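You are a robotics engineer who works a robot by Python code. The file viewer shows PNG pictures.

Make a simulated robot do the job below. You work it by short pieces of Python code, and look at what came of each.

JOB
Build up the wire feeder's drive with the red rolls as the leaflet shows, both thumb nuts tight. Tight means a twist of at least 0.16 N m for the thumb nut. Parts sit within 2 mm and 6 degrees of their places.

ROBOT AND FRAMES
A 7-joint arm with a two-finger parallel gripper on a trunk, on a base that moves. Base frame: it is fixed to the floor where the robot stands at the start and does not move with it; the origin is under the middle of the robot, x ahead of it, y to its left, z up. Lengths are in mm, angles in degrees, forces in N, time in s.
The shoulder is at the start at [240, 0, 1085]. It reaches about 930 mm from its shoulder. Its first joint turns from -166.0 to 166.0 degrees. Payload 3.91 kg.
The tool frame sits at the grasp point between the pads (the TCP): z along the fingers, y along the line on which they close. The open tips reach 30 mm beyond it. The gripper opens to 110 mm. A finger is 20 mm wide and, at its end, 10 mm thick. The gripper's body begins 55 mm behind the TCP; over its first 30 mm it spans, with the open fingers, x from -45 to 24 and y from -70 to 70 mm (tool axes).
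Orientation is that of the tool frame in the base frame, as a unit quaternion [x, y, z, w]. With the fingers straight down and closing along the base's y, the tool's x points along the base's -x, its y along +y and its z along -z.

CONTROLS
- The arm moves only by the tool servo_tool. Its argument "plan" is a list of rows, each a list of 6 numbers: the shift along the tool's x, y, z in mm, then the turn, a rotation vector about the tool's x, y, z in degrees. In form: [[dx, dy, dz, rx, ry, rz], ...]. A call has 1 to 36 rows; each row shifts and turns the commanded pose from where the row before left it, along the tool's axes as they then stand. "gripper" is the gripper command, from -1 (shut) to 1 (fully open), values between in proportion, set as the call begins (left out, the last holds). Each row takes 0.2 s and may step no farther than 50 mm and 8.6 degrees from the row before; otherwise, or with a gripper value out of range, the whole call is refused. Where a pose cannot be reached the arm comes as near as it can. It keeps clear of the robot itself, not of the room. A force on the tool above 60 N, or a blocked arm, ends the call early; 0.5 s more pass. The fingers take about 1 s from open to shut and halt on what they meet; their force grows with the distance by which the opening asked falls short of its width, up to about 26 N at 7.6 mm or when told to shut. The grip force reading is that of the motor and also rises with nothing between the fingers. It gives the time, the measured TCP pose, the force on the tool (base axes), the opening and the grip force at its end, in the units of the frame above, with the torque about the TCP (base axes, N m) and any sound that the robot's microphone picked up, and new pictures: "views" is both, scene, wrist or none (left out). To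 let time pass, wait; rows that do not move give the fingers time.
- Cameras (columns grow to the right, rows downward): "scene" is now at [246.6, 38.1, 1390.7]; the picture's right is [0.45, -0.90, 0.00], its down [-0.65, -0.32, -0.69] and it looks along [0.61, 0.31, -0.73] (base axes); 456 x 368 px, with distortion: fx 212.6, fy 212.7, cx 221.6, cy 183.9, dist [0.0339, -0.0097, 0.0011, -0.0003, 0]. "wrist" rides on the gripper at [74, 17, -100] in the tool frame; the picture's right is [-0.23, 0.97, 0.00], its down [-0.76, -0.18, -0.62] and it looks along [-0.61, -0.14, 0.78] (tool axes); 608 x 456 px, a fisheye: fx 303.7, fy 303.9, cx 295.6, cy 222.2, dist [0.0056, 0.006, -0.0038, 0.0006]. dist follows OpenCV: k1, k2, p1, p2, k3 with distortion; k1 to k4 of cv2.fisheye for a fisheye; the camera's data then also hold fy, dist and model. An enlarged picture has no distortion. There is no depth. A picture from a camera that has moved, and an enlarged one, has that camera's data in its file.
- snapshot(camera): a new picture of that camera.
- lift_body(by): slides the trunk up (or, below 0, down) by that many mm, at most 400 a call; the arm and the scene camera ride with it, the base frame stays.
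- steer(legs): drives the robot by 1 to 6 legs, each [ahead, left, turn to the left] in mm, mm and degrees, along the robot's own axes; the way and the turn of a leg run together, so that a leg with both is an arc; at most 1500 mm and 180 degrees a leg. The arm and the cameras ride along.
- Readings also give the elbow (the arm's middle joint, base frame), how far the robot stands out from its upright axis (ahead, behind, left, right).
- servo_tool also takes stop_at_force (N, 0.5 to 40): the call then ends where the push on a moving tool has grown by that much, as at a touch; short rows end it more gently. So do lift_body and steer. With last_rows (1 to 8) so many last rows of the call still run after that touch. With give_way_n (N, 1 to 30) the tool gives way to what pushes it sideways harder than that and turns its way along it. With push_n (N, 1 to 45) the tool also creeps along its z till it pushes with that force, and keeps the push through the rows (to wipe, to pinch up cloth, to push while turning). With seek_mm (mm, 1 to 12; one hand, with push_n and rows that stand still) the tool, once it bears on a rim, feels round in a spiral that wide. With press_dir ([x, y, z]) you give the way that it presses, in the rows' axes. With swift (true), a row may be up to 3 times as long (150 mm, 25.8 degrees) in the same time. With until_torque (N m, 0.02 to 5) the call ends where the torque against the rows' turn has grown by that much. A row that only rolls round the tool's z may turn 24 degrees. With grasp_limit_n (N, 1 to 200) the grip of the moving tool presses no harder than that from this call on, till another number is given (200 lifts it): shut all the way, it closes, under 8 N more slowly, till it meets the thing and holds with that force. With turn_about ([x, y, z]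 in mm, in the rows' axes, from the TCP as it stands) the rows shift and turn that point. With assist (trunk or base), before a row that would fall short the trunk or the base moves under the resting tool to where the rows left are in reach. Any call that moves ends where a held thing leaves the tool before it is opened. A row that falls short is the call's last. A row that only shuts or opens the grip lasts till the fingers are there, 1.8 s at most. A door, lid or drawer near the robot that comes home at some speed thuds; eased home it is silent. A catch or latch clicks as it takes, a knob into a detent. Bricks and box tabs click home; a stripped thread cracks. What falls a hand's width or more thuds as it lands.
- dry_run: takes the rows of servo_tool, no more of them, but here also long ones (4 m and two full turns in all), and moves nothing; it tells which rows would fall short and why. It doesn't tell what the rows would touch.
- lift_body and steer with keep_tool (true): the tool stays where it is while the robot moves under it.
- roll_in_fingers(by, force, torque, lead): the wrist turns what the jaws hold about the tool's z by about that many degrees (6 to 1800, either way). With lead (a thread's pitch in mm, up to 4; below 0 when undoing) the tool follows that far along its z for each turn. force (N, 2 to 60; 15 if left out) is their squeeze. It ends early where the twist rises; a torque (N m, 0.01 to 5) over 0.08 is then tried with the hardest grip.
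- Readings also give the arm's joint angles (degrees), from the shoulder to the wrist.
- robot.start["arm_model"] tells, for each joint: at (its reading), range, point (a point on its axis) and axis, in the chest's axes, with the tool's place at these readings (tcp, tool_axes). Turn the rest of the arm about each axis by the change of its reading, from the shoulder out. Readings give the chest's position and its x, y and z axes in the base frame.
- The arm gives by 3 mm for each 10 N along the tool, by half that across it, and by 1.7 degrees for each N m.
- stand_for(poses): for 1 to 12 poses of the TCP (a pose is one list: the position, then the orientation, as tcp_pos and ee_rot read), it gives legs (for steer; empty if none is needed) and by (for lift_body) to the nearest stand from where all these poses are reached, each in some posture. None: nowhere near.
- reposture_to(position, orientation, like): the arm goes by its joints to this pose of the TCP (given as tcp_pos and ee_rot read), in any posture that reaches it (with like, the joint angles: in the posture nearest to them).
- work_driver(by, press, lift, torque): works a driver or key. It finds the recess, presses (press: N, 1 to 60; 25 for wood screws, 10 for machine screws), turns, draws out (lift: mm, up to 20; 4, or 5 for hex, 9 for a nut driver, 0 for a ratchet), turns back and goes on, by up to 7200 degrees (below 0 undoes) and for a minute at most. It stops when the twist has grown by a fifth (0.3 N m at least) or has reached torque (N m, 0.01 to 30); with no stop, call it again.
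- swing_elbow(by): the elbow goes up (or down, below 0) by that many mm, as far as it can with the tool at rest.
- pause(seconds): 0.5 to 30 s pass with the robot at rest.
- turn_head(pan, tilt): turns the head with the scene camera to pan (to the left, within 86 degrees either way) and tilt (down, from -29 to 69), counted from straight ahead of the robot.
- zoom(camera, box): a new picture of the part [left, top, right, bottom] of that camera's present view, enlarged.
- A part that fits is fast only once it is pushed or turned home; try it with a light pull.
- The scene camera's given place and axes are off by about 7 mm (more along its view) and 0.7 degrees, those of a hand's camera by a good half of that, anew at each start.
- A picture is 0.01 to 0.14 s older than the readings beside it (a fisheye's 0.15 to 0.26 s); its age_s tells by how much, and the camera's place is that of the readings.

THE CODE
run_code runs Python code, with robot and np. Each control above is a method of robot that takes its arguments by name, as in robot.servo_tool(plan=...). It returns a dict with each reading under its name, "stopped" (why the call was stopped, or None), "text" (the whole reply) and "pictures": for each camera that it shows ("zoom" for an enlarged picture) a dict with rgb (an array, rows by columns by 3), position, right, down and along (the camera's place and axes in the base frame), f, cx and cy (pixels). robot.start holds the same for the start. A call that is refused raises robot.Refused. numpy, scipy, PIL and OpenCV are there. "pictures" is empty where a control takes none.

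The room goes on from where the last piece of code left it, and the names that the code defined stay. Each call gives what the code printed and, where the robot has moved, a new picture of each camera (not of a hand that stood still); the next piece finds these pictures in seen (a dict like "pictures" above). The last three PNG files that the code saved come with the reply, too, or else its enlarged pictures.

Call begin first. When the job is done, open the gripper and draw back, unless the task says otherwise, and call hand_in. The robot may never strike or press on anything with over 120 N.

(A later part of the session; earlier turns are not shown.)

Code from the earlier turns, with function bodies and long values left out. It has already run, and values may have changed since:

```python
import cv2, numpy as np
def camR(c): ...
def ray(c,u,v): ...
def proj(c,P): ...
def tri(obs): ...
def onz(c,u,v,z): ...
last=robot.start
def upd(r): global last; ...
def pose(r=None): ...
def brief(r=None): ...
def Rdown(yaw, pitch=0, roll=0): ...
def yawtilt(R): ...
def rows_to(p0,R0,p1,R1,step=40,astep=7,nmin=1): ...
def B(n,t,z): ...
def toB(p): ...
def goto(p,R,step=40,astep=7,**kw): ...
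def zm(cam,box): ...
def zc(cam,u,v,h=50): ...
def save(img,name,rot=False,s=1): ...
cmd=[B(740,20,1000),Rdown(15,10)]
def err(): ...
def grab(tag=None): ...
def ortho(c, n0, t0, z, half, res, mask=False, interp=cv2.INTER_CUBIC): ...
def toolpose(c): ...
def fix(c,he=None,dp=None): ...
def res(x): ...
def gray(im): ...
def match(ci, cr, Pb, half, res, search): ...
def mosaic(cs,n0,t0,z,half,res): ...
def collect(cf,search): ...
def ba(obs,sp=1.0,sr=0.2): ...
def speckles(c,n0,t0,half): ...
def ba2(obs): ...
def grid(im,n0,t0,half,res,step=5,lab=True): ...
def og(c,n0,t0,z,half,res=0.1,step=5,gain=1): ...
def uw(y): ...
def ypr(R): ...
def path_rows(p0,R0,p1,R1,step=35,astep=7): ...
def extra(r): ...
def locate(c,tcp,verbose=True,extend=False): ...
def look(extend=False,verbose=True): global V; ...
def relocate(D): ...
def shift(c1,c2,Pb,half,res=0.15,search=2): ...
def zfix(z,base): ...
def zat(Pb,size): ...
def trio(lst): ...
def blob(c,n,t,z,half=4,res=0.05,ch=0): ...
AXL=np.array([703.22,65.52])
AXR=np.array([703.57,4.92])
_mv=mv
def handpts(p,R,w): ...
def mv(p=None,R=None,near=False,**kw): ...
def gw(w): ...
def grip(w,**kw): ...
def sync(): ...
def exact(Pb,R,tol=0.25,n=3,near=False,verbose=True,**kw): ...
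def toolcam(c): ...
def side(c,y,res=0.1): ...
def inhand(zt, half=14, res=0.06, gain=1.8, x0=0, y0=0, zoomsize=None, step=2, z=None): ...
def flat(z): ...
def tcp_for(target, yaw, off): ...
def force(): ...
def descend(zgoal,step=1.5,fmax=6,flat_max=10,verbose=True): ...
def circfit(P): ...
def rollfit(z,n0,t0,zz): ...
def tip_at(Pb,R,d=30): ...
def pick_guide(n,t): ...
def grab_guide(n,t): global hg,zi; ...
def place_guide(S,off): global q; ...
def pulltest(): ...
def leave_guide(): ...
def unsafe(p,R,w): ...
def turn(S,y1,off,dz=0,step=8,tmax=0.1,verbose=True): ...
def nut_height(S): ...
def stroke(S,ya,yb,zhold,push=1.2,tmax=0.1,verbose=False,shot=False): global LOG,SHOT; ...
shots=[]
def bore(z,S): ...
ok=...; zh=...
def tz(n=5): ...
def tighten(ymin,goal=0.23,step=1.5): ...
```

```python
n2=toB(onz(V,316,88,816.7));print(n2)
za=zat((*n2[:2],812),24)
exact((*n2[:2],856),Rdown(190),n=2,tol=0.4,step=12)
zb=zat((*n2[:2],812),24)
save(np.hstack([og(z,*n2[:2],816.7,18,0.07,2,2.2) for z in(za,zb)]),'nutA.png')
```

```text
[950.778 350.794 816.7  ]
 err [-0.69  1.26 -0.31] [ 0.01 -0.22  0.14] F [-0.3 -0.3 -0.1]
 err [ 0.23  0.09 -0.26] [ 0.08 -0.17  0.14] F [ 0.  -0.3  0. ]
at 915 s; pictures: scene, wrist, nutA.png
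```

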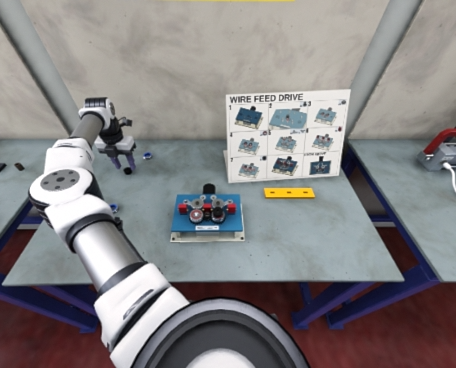

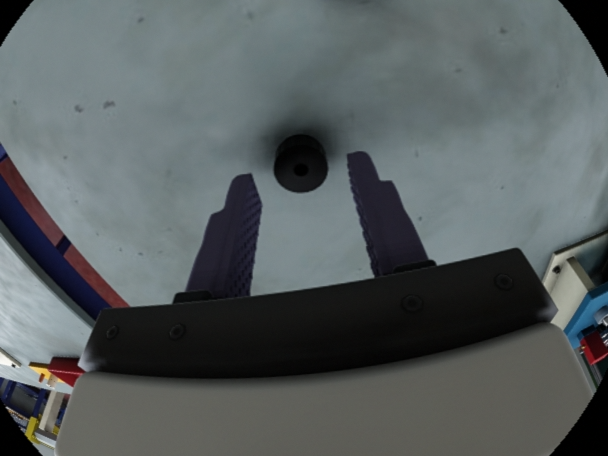

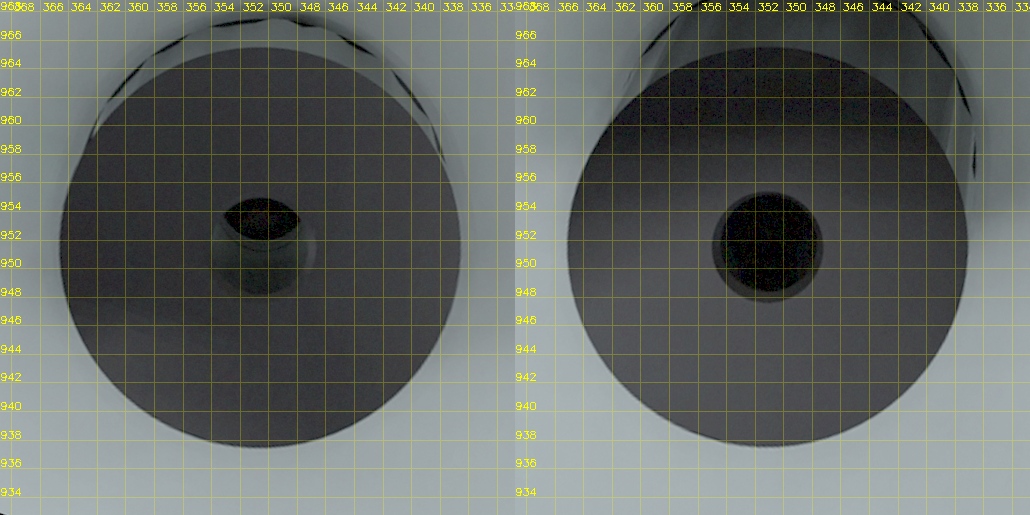

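```python
mv(B(951.45,350.9,836),step=6,near=True);look()
grip(0);brief();look()
hb=V['tool'][0][2]-800;print(hb)
mv(cmd[0]+B(0,0,30),step=10);mv(B(930,340,975));mv(B(703.2,65.5,975),step=25);look()
zi=flat(inhand(hb-16.7,zoomsize=28))
save(og(zi,0,0,-(hb-16.7),18,0.06,2,2.2),'nutB.png')
```

```text
located with 4 pts, res 0.11 corr [ 0.58  1.33 -0.1 ] [-0.02 -0.01 -0.13]
tool [951.78 351.23 836.44] [189.78  -0.21   0.01] cmd [951.45 350.9  836.  ] [190.   0.  -0.]
t 917.9 p [828.  585.1 836.4] yaw/tilt [-170.13   -0.23    0.02] F [0.5, -0.6, 0.0] T [0.01, 0.02, 0.02] w 26.6 gf 26.3 stop None
located with 4 pts, res 0.07 corr [0.73 1.38 0.09] [-0.07  0.01 -0.08]
tool [951.93 351.27 836.63] [189.84  -0.23  -0.04] cmd [951.45 350.9  836.  ] [190.   0.  -0.]
36.628983433742974
located with 19 pts, res 0.11 corr [0.53 0.22 0.55] [ 0.02  0.05 -0.02]
tool [703.76  64.7  974.49] [190.22  -0.09   0.18] cmd [703.2  65.5 975. ] [190.   0.  -0.]
at 925 s; pictures: scene, wrist, nutB.png
```

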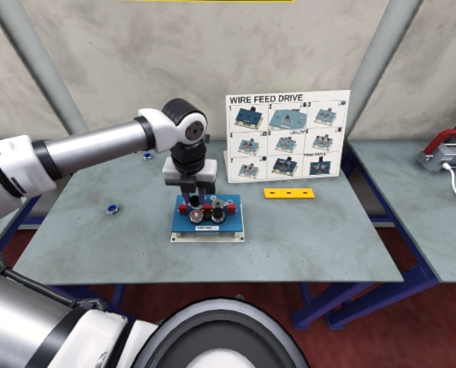

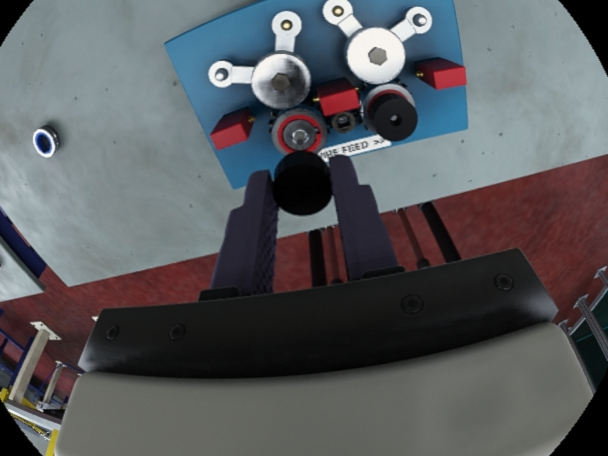

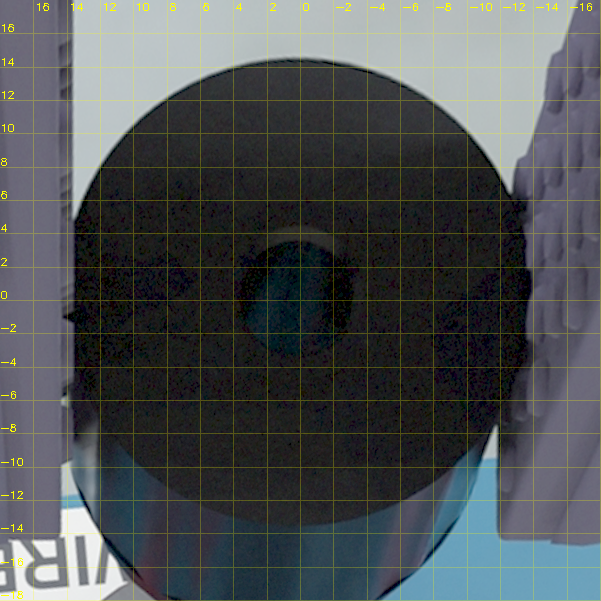

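```python
yaw=188;off=(0.5,0.2)
q=tcp_for(AXL,yaw,off);print(q)
mv(B(*q,955),Rdown(yaw),near=True,step=10)
exact((*q,944),Rdown(yaw),near=True,step=4,n=1,tol=0.5)
ok=descend(937,2,4,verbose=False)
exact((*q,935.5),Rdown(yaw),near=True,n=3,tol=0.35)
descend(920,1.0,4);look()
zb_=V['tool'][0][2]-hb;print('nut bottom',zb_)
if zb_<890.5:
    turn(AXL,96,off);look()
```

```text
[703.741  65.658]
 err [ 0.61 -1.72 -0.77] [ 0.22 -0.13 -0.15] F [-0.4  0.1  0. ]
 err [ 0.1  -0.22 -0.38] [ 0.24 -0.11 -0.17] F [-0.1 -0.7 -0.5]
 err [1.16 0.15 0.68] [ 0.23 -0.13 -0.16] F [-0.6 -1.3  0.1]
 err [-1.26 -0.   -0.45] [-0.24  0.44 -0.17] F [1.  0.2 0.2]
 err [ 0.04 -0.04 -0.58] [-0.3  -0.04  0.34] F [-0.4  0.  -0.2]
 err [0.06 0.59 0.41] [ 0.22 -0.15 -0.16] F [ 0.4 -0.4 -0.4]
 cmd z 934.5 tcp [703.6  66.2 933.9] F [ 0.2 -0.1  0.3] T [0.03 0.02 0.  ]
 cmd z 933.5 tcp [703.2  67.2 934.2] F [ 0.1  0.3 -0.4] T [-0.07 -0.01  0.04]
 cmd z 932.5 tcp [703.9  64.6 932. ] F [0.2 0.5 0. ] T [-0.01  0.   -0.01]
 cmd z 931.5 tcp [703.5  66.8 930.2] F [-0.3 -0.5 -0.3] T [ 0.04 -0.01 -0.01]
 cmd z 930.5 tcp [704.1  66.4 930. ] F [ 0.  -0.1  0.8] T [-0.02  0.01  0.02]
 cmd z 929.5 tcp [703.1  66.7 928.8] F [-0.5 -0.1  1.6] T [-0.03  0.02  0.01]
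 cmd z 928.5 tcp [703.5  66.3 928.4] F [-0.8 -0.9  0.6] T [-0.02 -0.   -0.02]
 cmd z 927.5 tcp [702.5  65.2 927.7] F [-0.4  0.6 -0.4] T [ 0.01 -0.    0.  ]
 cmd z 926.5 tcp [703.6  66.3 924.9] F [ 0.1  0.4 -0.3] T [ 0.04 -0.02  0.01]
 cmd z 925.5 tcp [704.1  64.6 925.7] F [-1.2 -1.3  1.2] T [-0.05  0.03  0.03]
 cmd z 924.5 tcp [704.1  64.6 925.7] F [-3.1 -0.4  2.9] T [-0.07  0.05  0.01]
 cmd z 923.5 tcp [704.1  64.6 925.7] F [-3.3 -0.7  3.8] T [-0.04  0.06 -0.02]
 cmd z 922.5 tcp [704.   64.5 925.7] F [-1.  -0.6  8.2] T [ 0.   -0.03 -0.01]
located with 20 pts, res 0.12 corr [-0.76  0.44  0.08] [-0.02 -0.03 -0.05]
tool [703.06  65.61 925.38] [188.17  -0.02   0.18] cmd [703.74  65.66 922.5 ] [188.   0.  -0.]
nut bottom 888.7499813698494
 yaw 180.3 (180.3) z 922.5/925.7 F [-0.6 -0.5  5.4] Tz 0.02 w 26.5
 yaw 172.7 (172.7) z 922.5/925.7 F [0.1 0.2 7.4] Tz 0.04 w 26.5
 yaw 165.0 (165.1) z 922.5/925.7 F [-0.9 -0.2  7. ] Tz 0.03 w 26.5
 yaw 157.3 (157.4) z 922.5/925.6 F [-2.7 -0.2  7.1] Tz 0.03 w 26.5
 yaw 149.7 (149.6) z 922.5/925.6 F [-3.4 -0.2  7.6] Tz 0.03 w 26.5
 yaw 142.0 (142.1) z 922.5/925.6 F [-1.4 -0.5  7.8] Tz 0.04 w 26.5
 yaw 134.3 (134.4) z 922.5/925.6 F [-3.2 -0.6  7.8] Tz 0.01 w 26.5
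 yaw 126.7 (126.8) z 922.5/925.6 F [-0.8 -0.2  4.2] Tz -0.01 w 26.5
 yaw 119.0 (119.4) z 922.5/925.6 F [-0.5 -0.   7. ] Tz 0.03 w 26.5
 yaw 111.3 (111.4) z 922.5/925.5 F [-0.2 -0.6  7.4] Tz 0.01 w 26.5
 yaw 103.7 (104.1) z 922.5/925.5 F [-0.7 -0.8  7.4] Tz 0.03 w 26.5
 yaw 96.0 (96.1) z 922.5/925.5 F [-0.2 -0.5  5.2] Tz 0.06 w 26.5
located with 12 pts, res 0.08 corr [-0.22  0.23  0.28] [0.02 0.12 0.03]
tool [703.48  65.27 925.46] [96.17 -0.13  0.21] cmd [703.34  64.99 922.5 ] [96.  0. -0.]
at 954 s; pictures: scene, wrist
```

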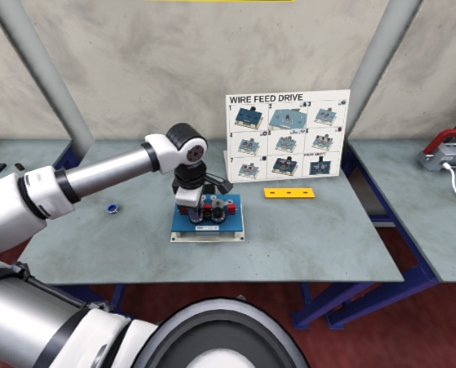

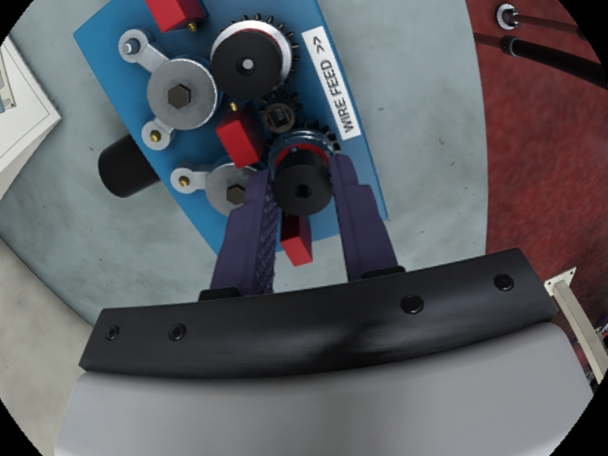

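```python
zh=924.5
for i in range(9):
    ok=stroke(AXL,189,96,zh,shot=True);print('top',bore(SHOT,AXL))
    if not ok:break
    zh=max(zh-0.28,920.3)
print(zh,ok,ypr(cmd[1]))
```

```text
stroke e [-0.2  0.3 -0.1] w 27.0 F [ 0.2 -0.3  1.9] Tz [0.03 0.01 0.03 0.04 0.02 0.03 0.05 0.02 0.01 0.03 0.04 0.01]
top 906.19
stroke e [-0.4 -0.1 -0.5] w 26.6 F [ 3.1 -0.6  1.6] Tz [ 0.03  0.    0.    0.05  0.01  0.05  0.05 -0.01  0.03  0.04  0.    0.02]
top 906.1
stroke e [-0.1 -0.2 -0.2] w 27.0 F [0.  0.1 2.4] Tz [-0.01  0.03  0.06  0.    0.03  0.03  0.03  0.01  0.02  0.04  0.04  0.06]
top 905.71
stroke e [0.1 0.5 0.1] w 26.9 F [2.1 0.6 2.7] Tz [ 0.    0.04  0.04  0.02  0.01  0.01  0.02  0.03 -0.01 -0.04  0.01  0.02]
top 905.39
stroke e [-0.2 -0.2 -0.1] w 26.8 F [0.5 0.7 3.2] Tz [0.01 0.03 0.03 0.02 0.   0.06 0.03 0.03 0.04 0.01 0.02 0.05]
top 905.22
stroke e [-0.9  0.4 -0.2] w 26.2 F [0.3 1.3 1.7] Tz [ 0.    0.03  0.02  0.04 -0.02  0.01  0.02  0.01  0.04  0.03  0.03  0.03]
top 905.13
stroke e [0.5 0.2 0.5] w 26.4 F [0.3 3.2 1.8] Tz [-0.01  0.02  0.04  0.03  0.06  0.04 -0.02  0.02  0.02  0.03  0.    0.09]
top 904.93
stroke e [-0.1 -0.2  0.5] w 26.1 F [1.2 2.5 4.2] Tz [-0.03  0.04  0.02  0.03  0.    0.03  0.04  0.01  0.01  0.02  0.04  0.02]
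top 903.88
stroke e [-0.4 -0.9 -0.2] w 26.5 F [-0.2  0.7  2.6] Tz [ 0.02  0.04  0.03  0.06  0.01  0.03  0.01 -0.02  0.03  0.04  0.    0.01]
top 903.77
921.9800000000002 True [96.  0. -0.]
at 1081 s; pictures: scene, wrist, 1754_zoom.png, 1777_zoom.png, 1799_zoom.png
```

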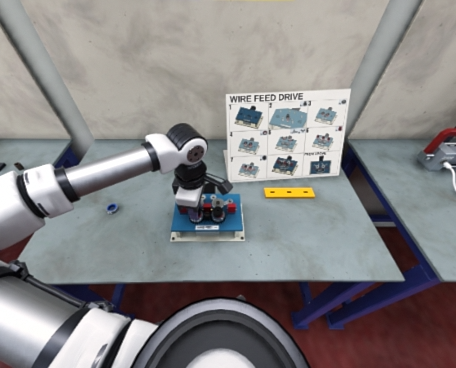

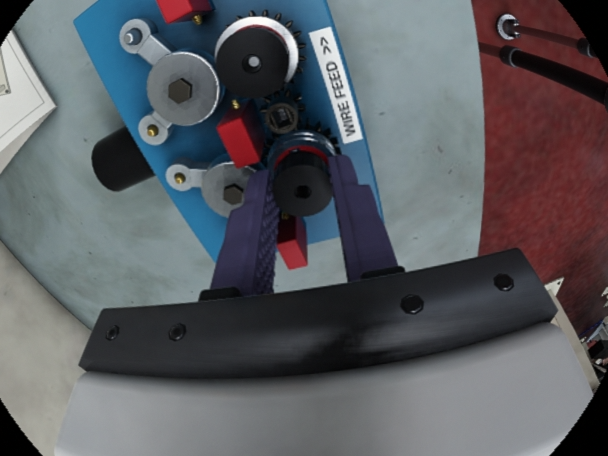

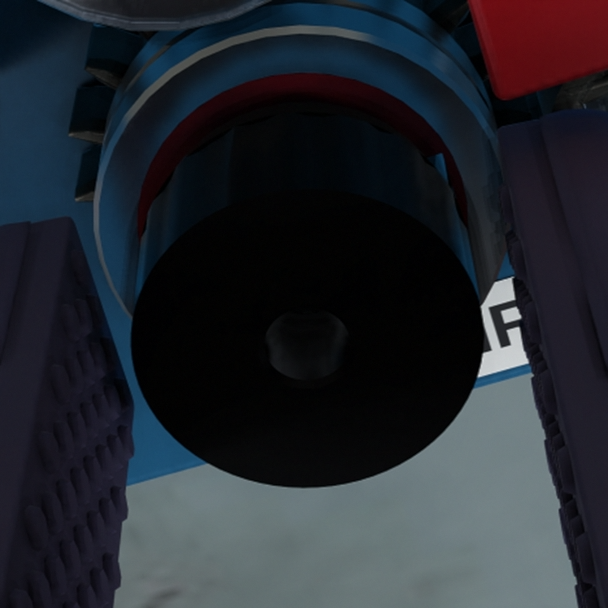

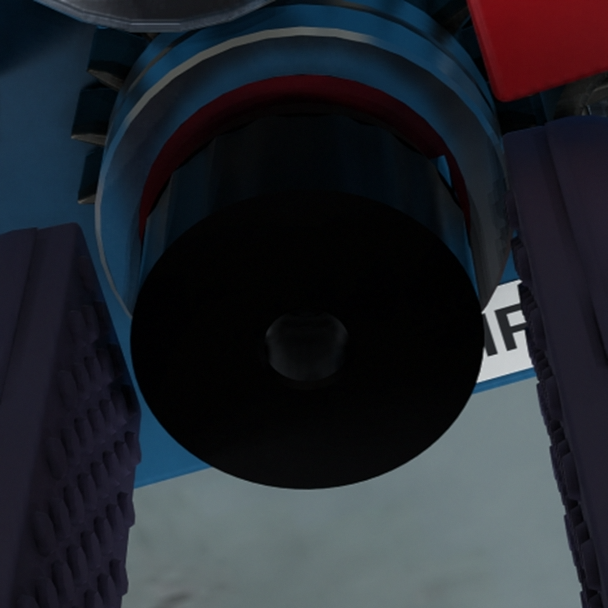

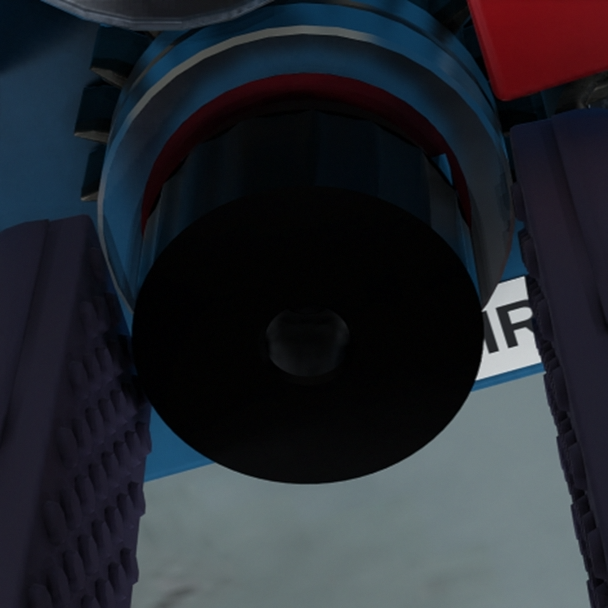

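```python
for i in range(9):
    ok=stroke(AXL,189,96,zh,shot=True,tmax=0.095);print('top',bore(SHOT,AXL))
    if not ok:break
    zh=max(zh-0.28,920.3)
print(zh,ok,ypr(cmd[1]));save(og(SHOT,*AXL,902,18,0.08,2,2.2),'nutC.png')
```

```text
stroke e [ 0.   1.  -0.4] w 26.6 F [-0.1  1.6  1. ] Tz [ 0.02  0.08  0.01  0.05  0.03 -0.01  0.01  0.04  0.06  0.04  0.03  0.02]
top 903.18
stroke e [ 0. -1. -0.] w 26.7 F [-0.1  0.2  4.6] Tz [0.03 0.04 0.   0.04 0.   0.05 0.02 0.03 0.05 0.05 0.01 0.01]
top 902.93
stroke e [-0.   0.   0.1] w 26.7 F [0.8 0.2 2.8] Tz [ 0.03  0.03  0.03  0.03  0.03  0.04  0.07  0.   -0.01  0.02  0.03  0.05]
top 902.5
stroke e [-0.2  0.1  0.4] w 26.8 F [0.4 0.6 3.2] Tz [-0.02  0.02  0.03  0.    0.04  0.03  0.    0.03  0.01 -0.02  0.03  0.02]
top 902.23
stroke e [-0.   0.4 -0.4] w 27.0 F [-0.9  1.1  2.5] Tz [0.06 0.03 0.03 0.   0.   0.01 0.02 0.03 0.04 0.03 0.04 0.06]
top 902.36
stroke e [-0.1 -0.1  0.2] w 26.9 F [0.3 0.3 2.8] Tz [0.03 0.02 0.1 ]
top 902.04
920.5800000000004 False [165.75   0.    -0.  ]
at 1160 s; pictures: scene, wrist, nutC.png
```

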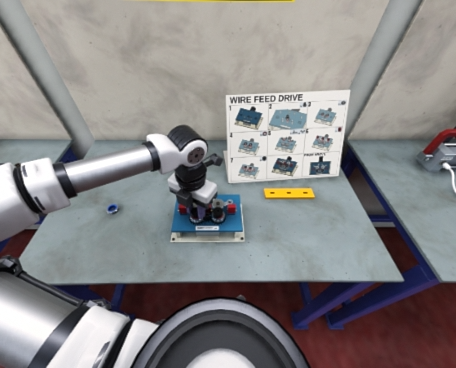

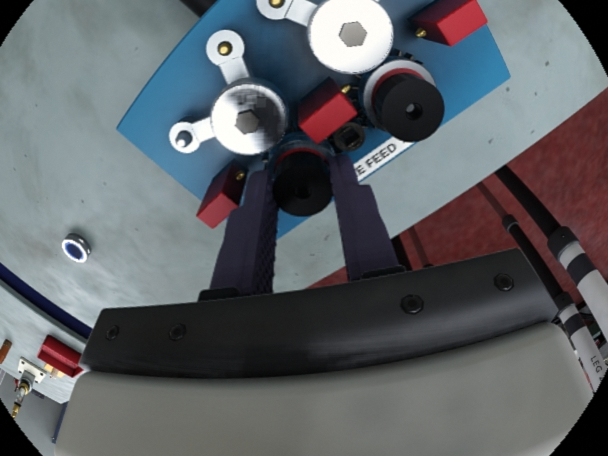

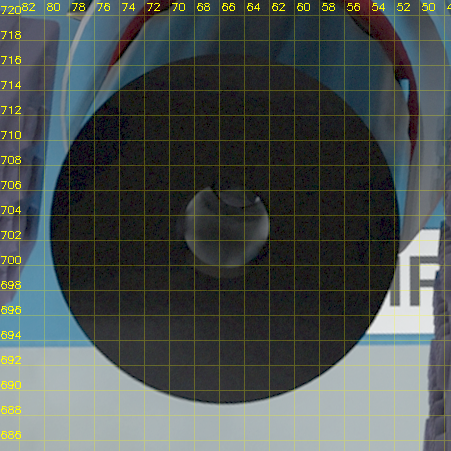

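```python
print(tighten(120,goal=0.225));print(tz(6))
```

```text
start 0.068
 yaw 164.2 (164.4) Tz 0.06 0.08 F [-0.4 -0.   3. ] w 26.9
 yaw 162.8 (163.1) Tz 0.09 0.098 F [ 2.5 -0.3  2.4] w 26.9
 yaw 161.2 (161.5) Tz 0.13 0.128 F [-0.4  0.4  5. ] w 26.9
 yaw 159.8 (160.2) Tz 0.16 0.14 F [-0.1  0.3  2.5] w 26.9
 yaw 158.2 (158.4) Tz 0.17 0.145 F [ 0.1 -0.2  2.9] w 26.9
 yaw 156.8 (157.3) Tz 0.17 0.17 F [-0.1  0.2  2.4] w 26.9
 yaw 155.2 (155.4) Tz 0.22 0.19 F [0.1 0.3 2.8] w 26.9
 yaw 153.8 (154.3) Tz 0.19 0.193 F [0.3 0.1 2.6] w 26.9
 yaw 152.2 (152.7) Tz 0.24 0.23 F [-2.6  0.3  2.9] w 26.9
0.22999999999999998
0.21666666666666665
at 1188 s; pictures: scene, wrist
```

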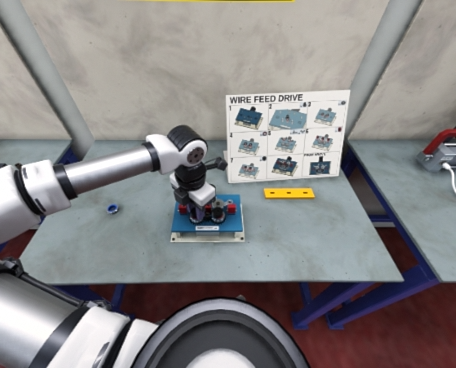

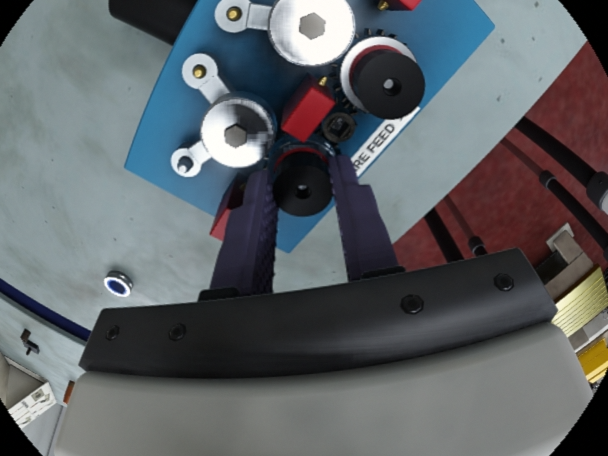

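```python
print(tighten(140,goal=0.245,step=1.2));print('held',tz(8))
_mv(B(*AXL,zh),None);grip(33);brief();print('open',tz(6))
mv(B(*AXL,945),near=True,step=8);mv(B(*AXL,985),near=True)
grip(100)
mv(B(742,33,985),Rdown(15,18));look()
Z1=zat((728,35,885),95)
save(og(Z1,728,35,884,(62,92),0.14,10,1.4),'final_top.png')
sc=robot.zoom(camera='scene',box=[168,180,248,245])['pictures']['zoom'];save(sc['rgb'],'final_scene.png',s=2.4)
```

```text
start 0.206
 yaw 151.1 (151.5) Tz 0.23 0.24 F [-0.4  0.3  2.3] w 26.9
 yaw 149.9 (150.5) Tz 0.28 0.265 F [-0.1  0.2  2.8] w 26.9
0.265
held 0.235
t 1201.9 p [661.9 245.7 921.1] yaw/tilt [149.87   0.05   0.25] F [-0.1, -0.7, -1.2] T [0.03, 0.0, -0.05] w 33.1 gf 0.0 stop None
open 0.005000000000000001
located with 26 pts, res 0.10 corr [0.16 0.28 0.12] [ 0.   -0.01 -0.07]
tool [741.41  32.4  984.74] [15.13 17.81 -0.05] cmd [742.  33. 985.] [15. 18. -0.]
at 1214 s; pictures: scene, wrist, final_top.png, final_scene.png
```

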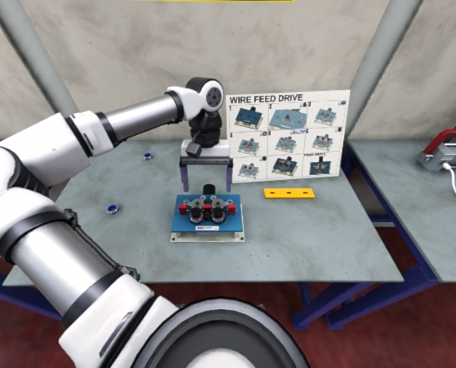

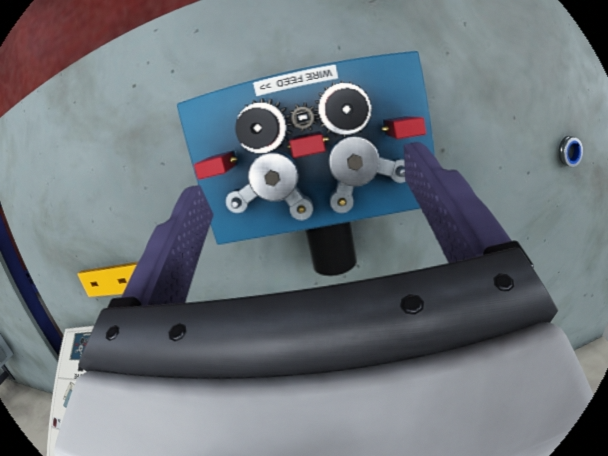

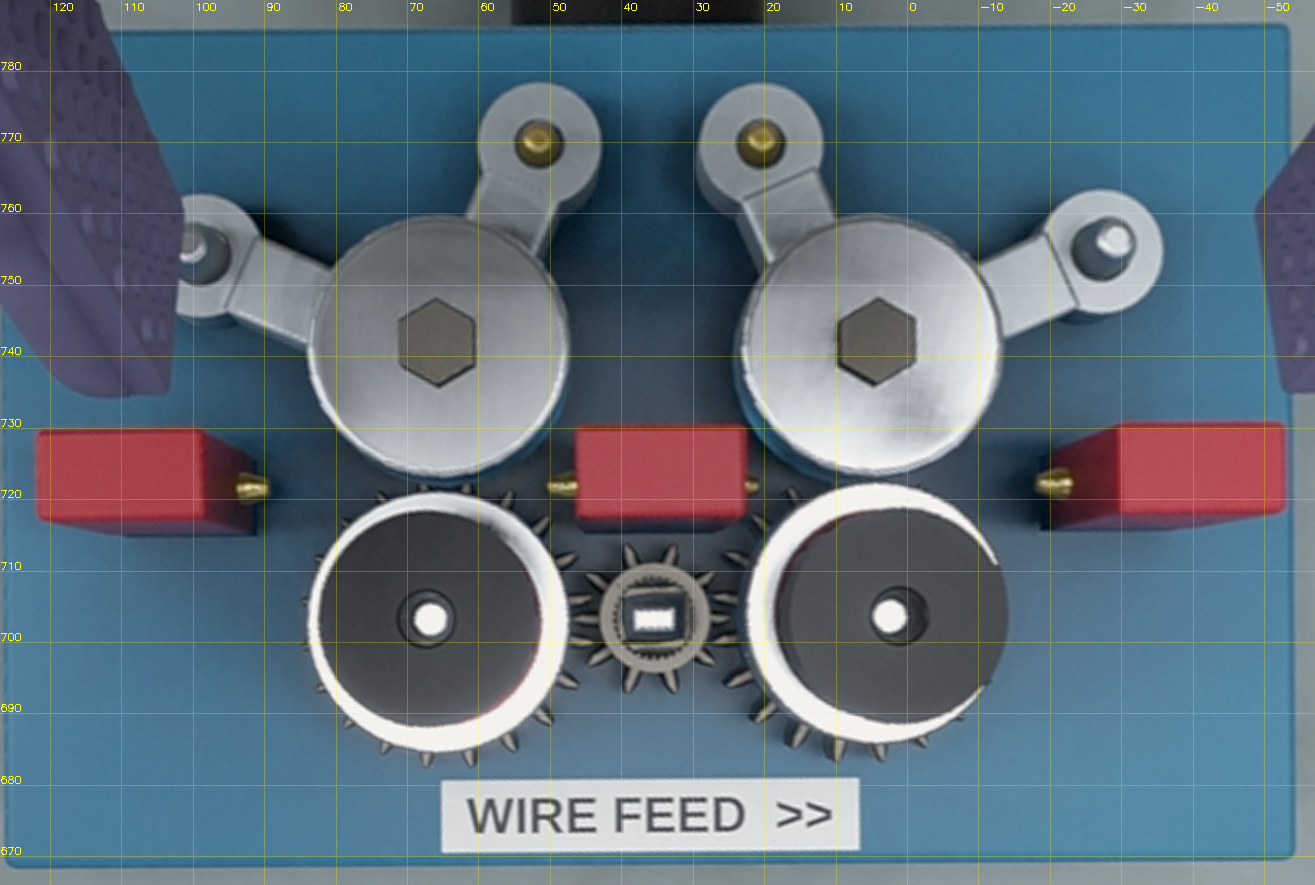

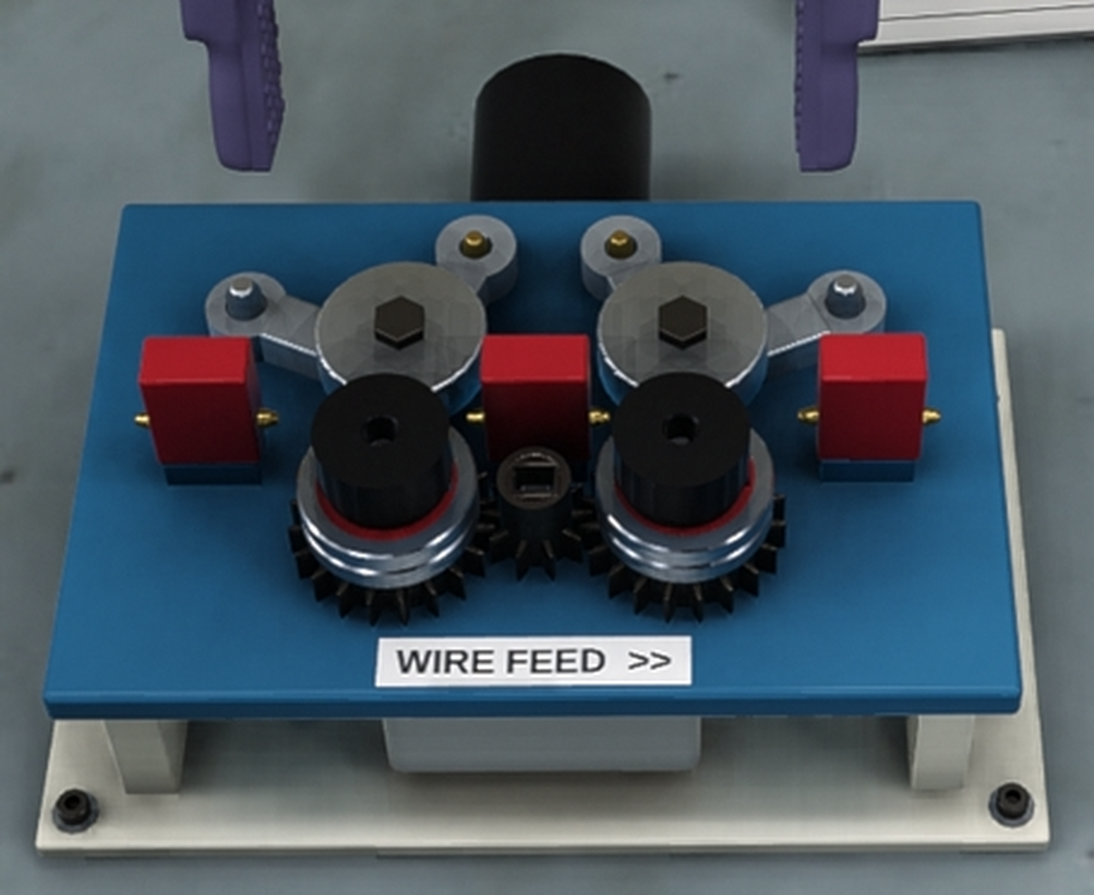

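```python
mv(B(700,-40,985),Rdown(105,0));mv(B(695,-120,960),Rdown(105,-30));mv(B(695,-120,915));look()
za=zat((712,5,885),45)
mv(B(695,-120,990));mv(B(695,35,990),Rdown(195,0));mv(B(695,190,990),Rdown(285,-30));mv(B(695,190,915));look()
zb=zat((712,65,885),45)
im=np.hstack([np.rot90(z['rgb'],2) for z in(za,zb)]);save(255*(im/255.)**0.7,'side.png',s=1.3)
```

```text
located with 16 pts, res 0.15 corr [0.41 0.5  0.47] [ 0.04 -0.    0.02]
tool [ 695.66 -120.79  914.66] [105.13 -29.86   0.04] cmd [ 695. -120.  915.] [105. -30.  -0.]
located with 24 pts, res 0.15 corr [-0.15 -0.03 -0.07] [ 0.03  0.06 -0.07]
tool [694.86 189.92 913.68] [285.07 -30.11  -0.04] cmd [695. 190. 915.] [285. -30.  -0.]
at 1230 s; pictures: scene, wrist, side.png
```

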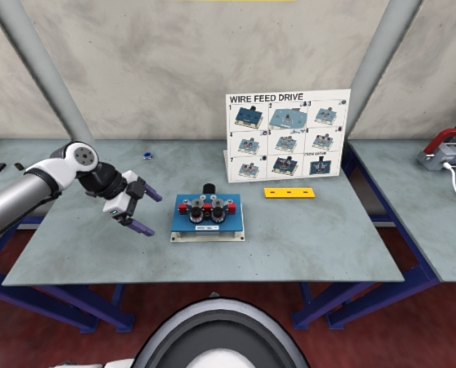

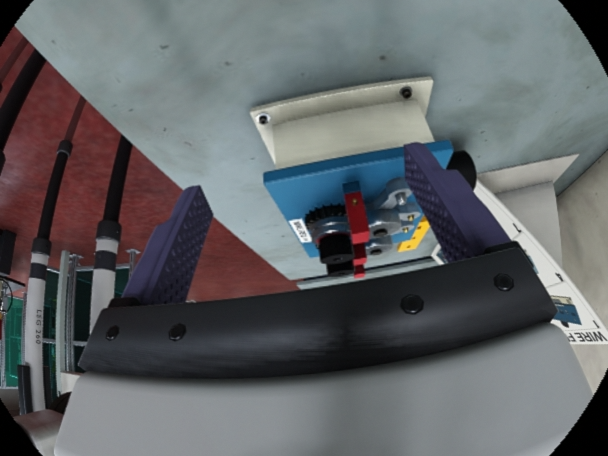

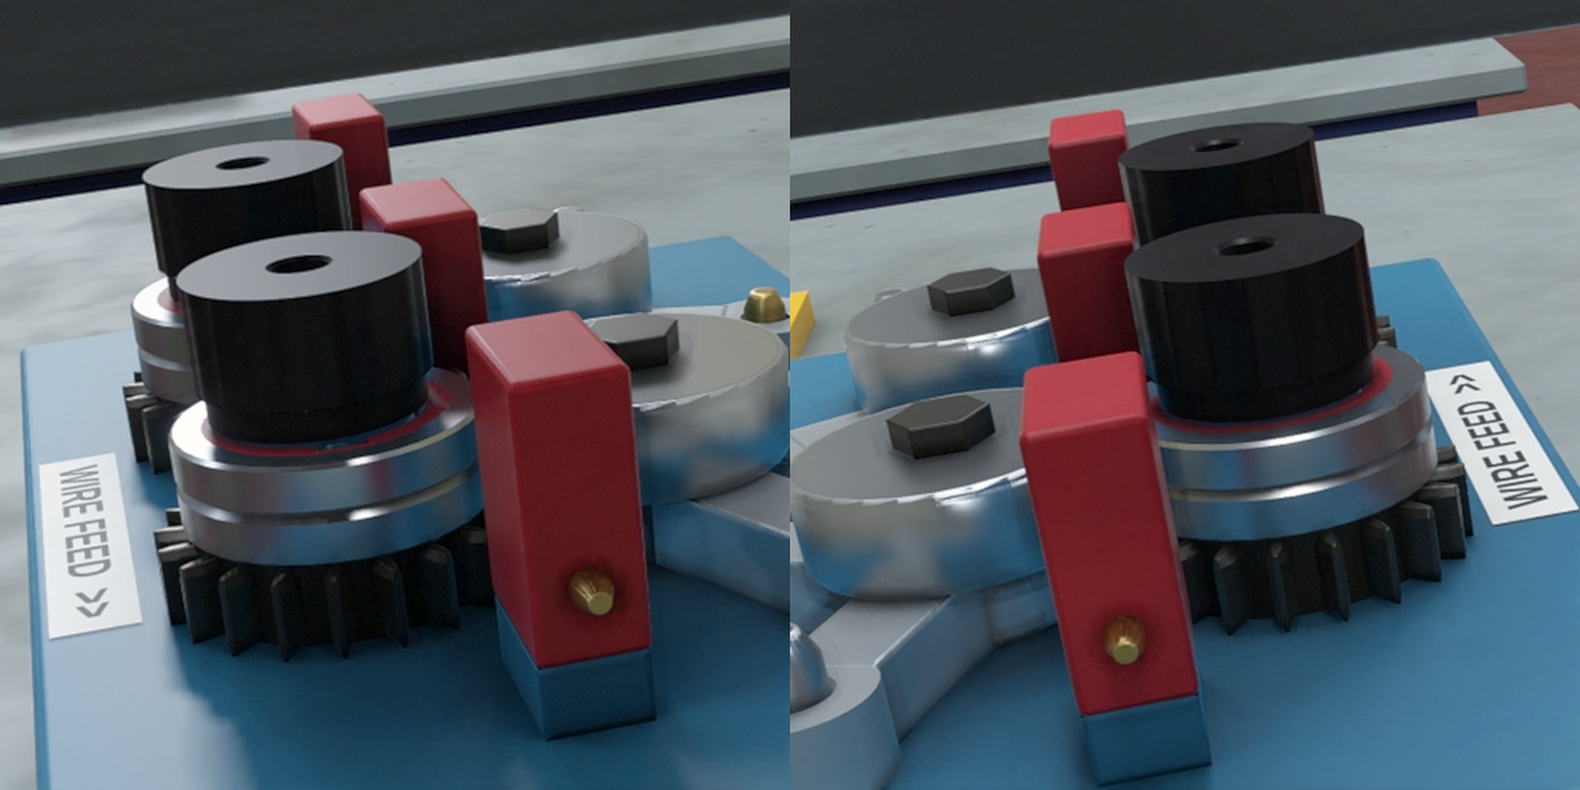

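```python
mv(B(695,220,1040));mv(B(690,240,1100),Rdown(195,0));grip(110);brief()
sc=robot.zoom(camera='scene',box=[90,110,360,260])['pictures']['zoom'];save(sc['rgb'],'end.png',s=2)
```

```text
t 1235.5 p [ 604.3  409.8 1100. ] yaw/tilt [-164.94    0.14    0.21] F [-0.4, -0.2, -0.2] T [0.0, -0.01, -0.01] w 109.9 gf 0.1 stop None
at 1236 s; pictures: scene, wrist, end.png
```

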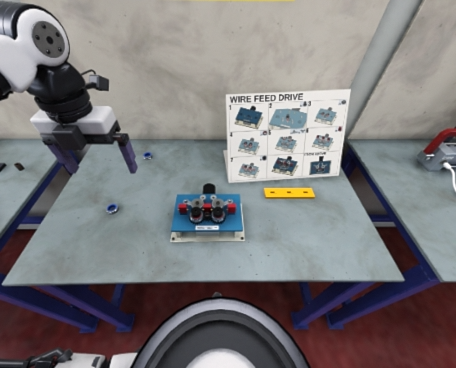

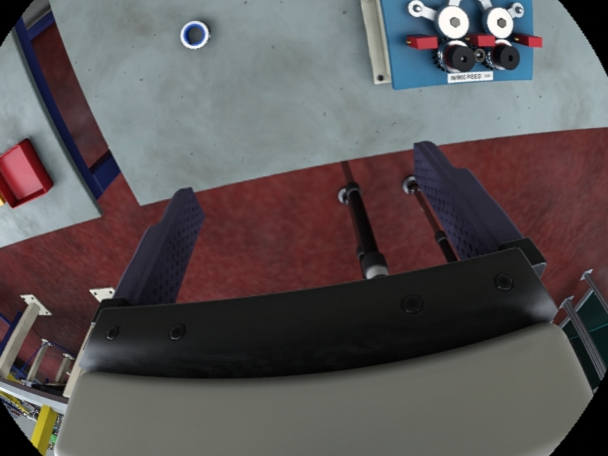

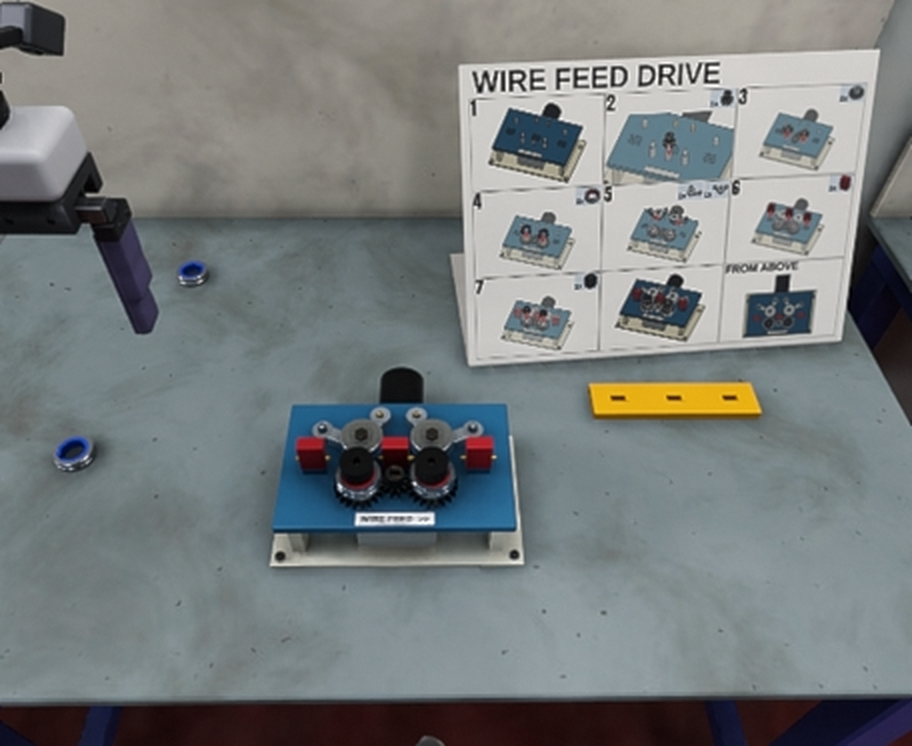

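Request:
hand_in()

```text
Handed in.
```

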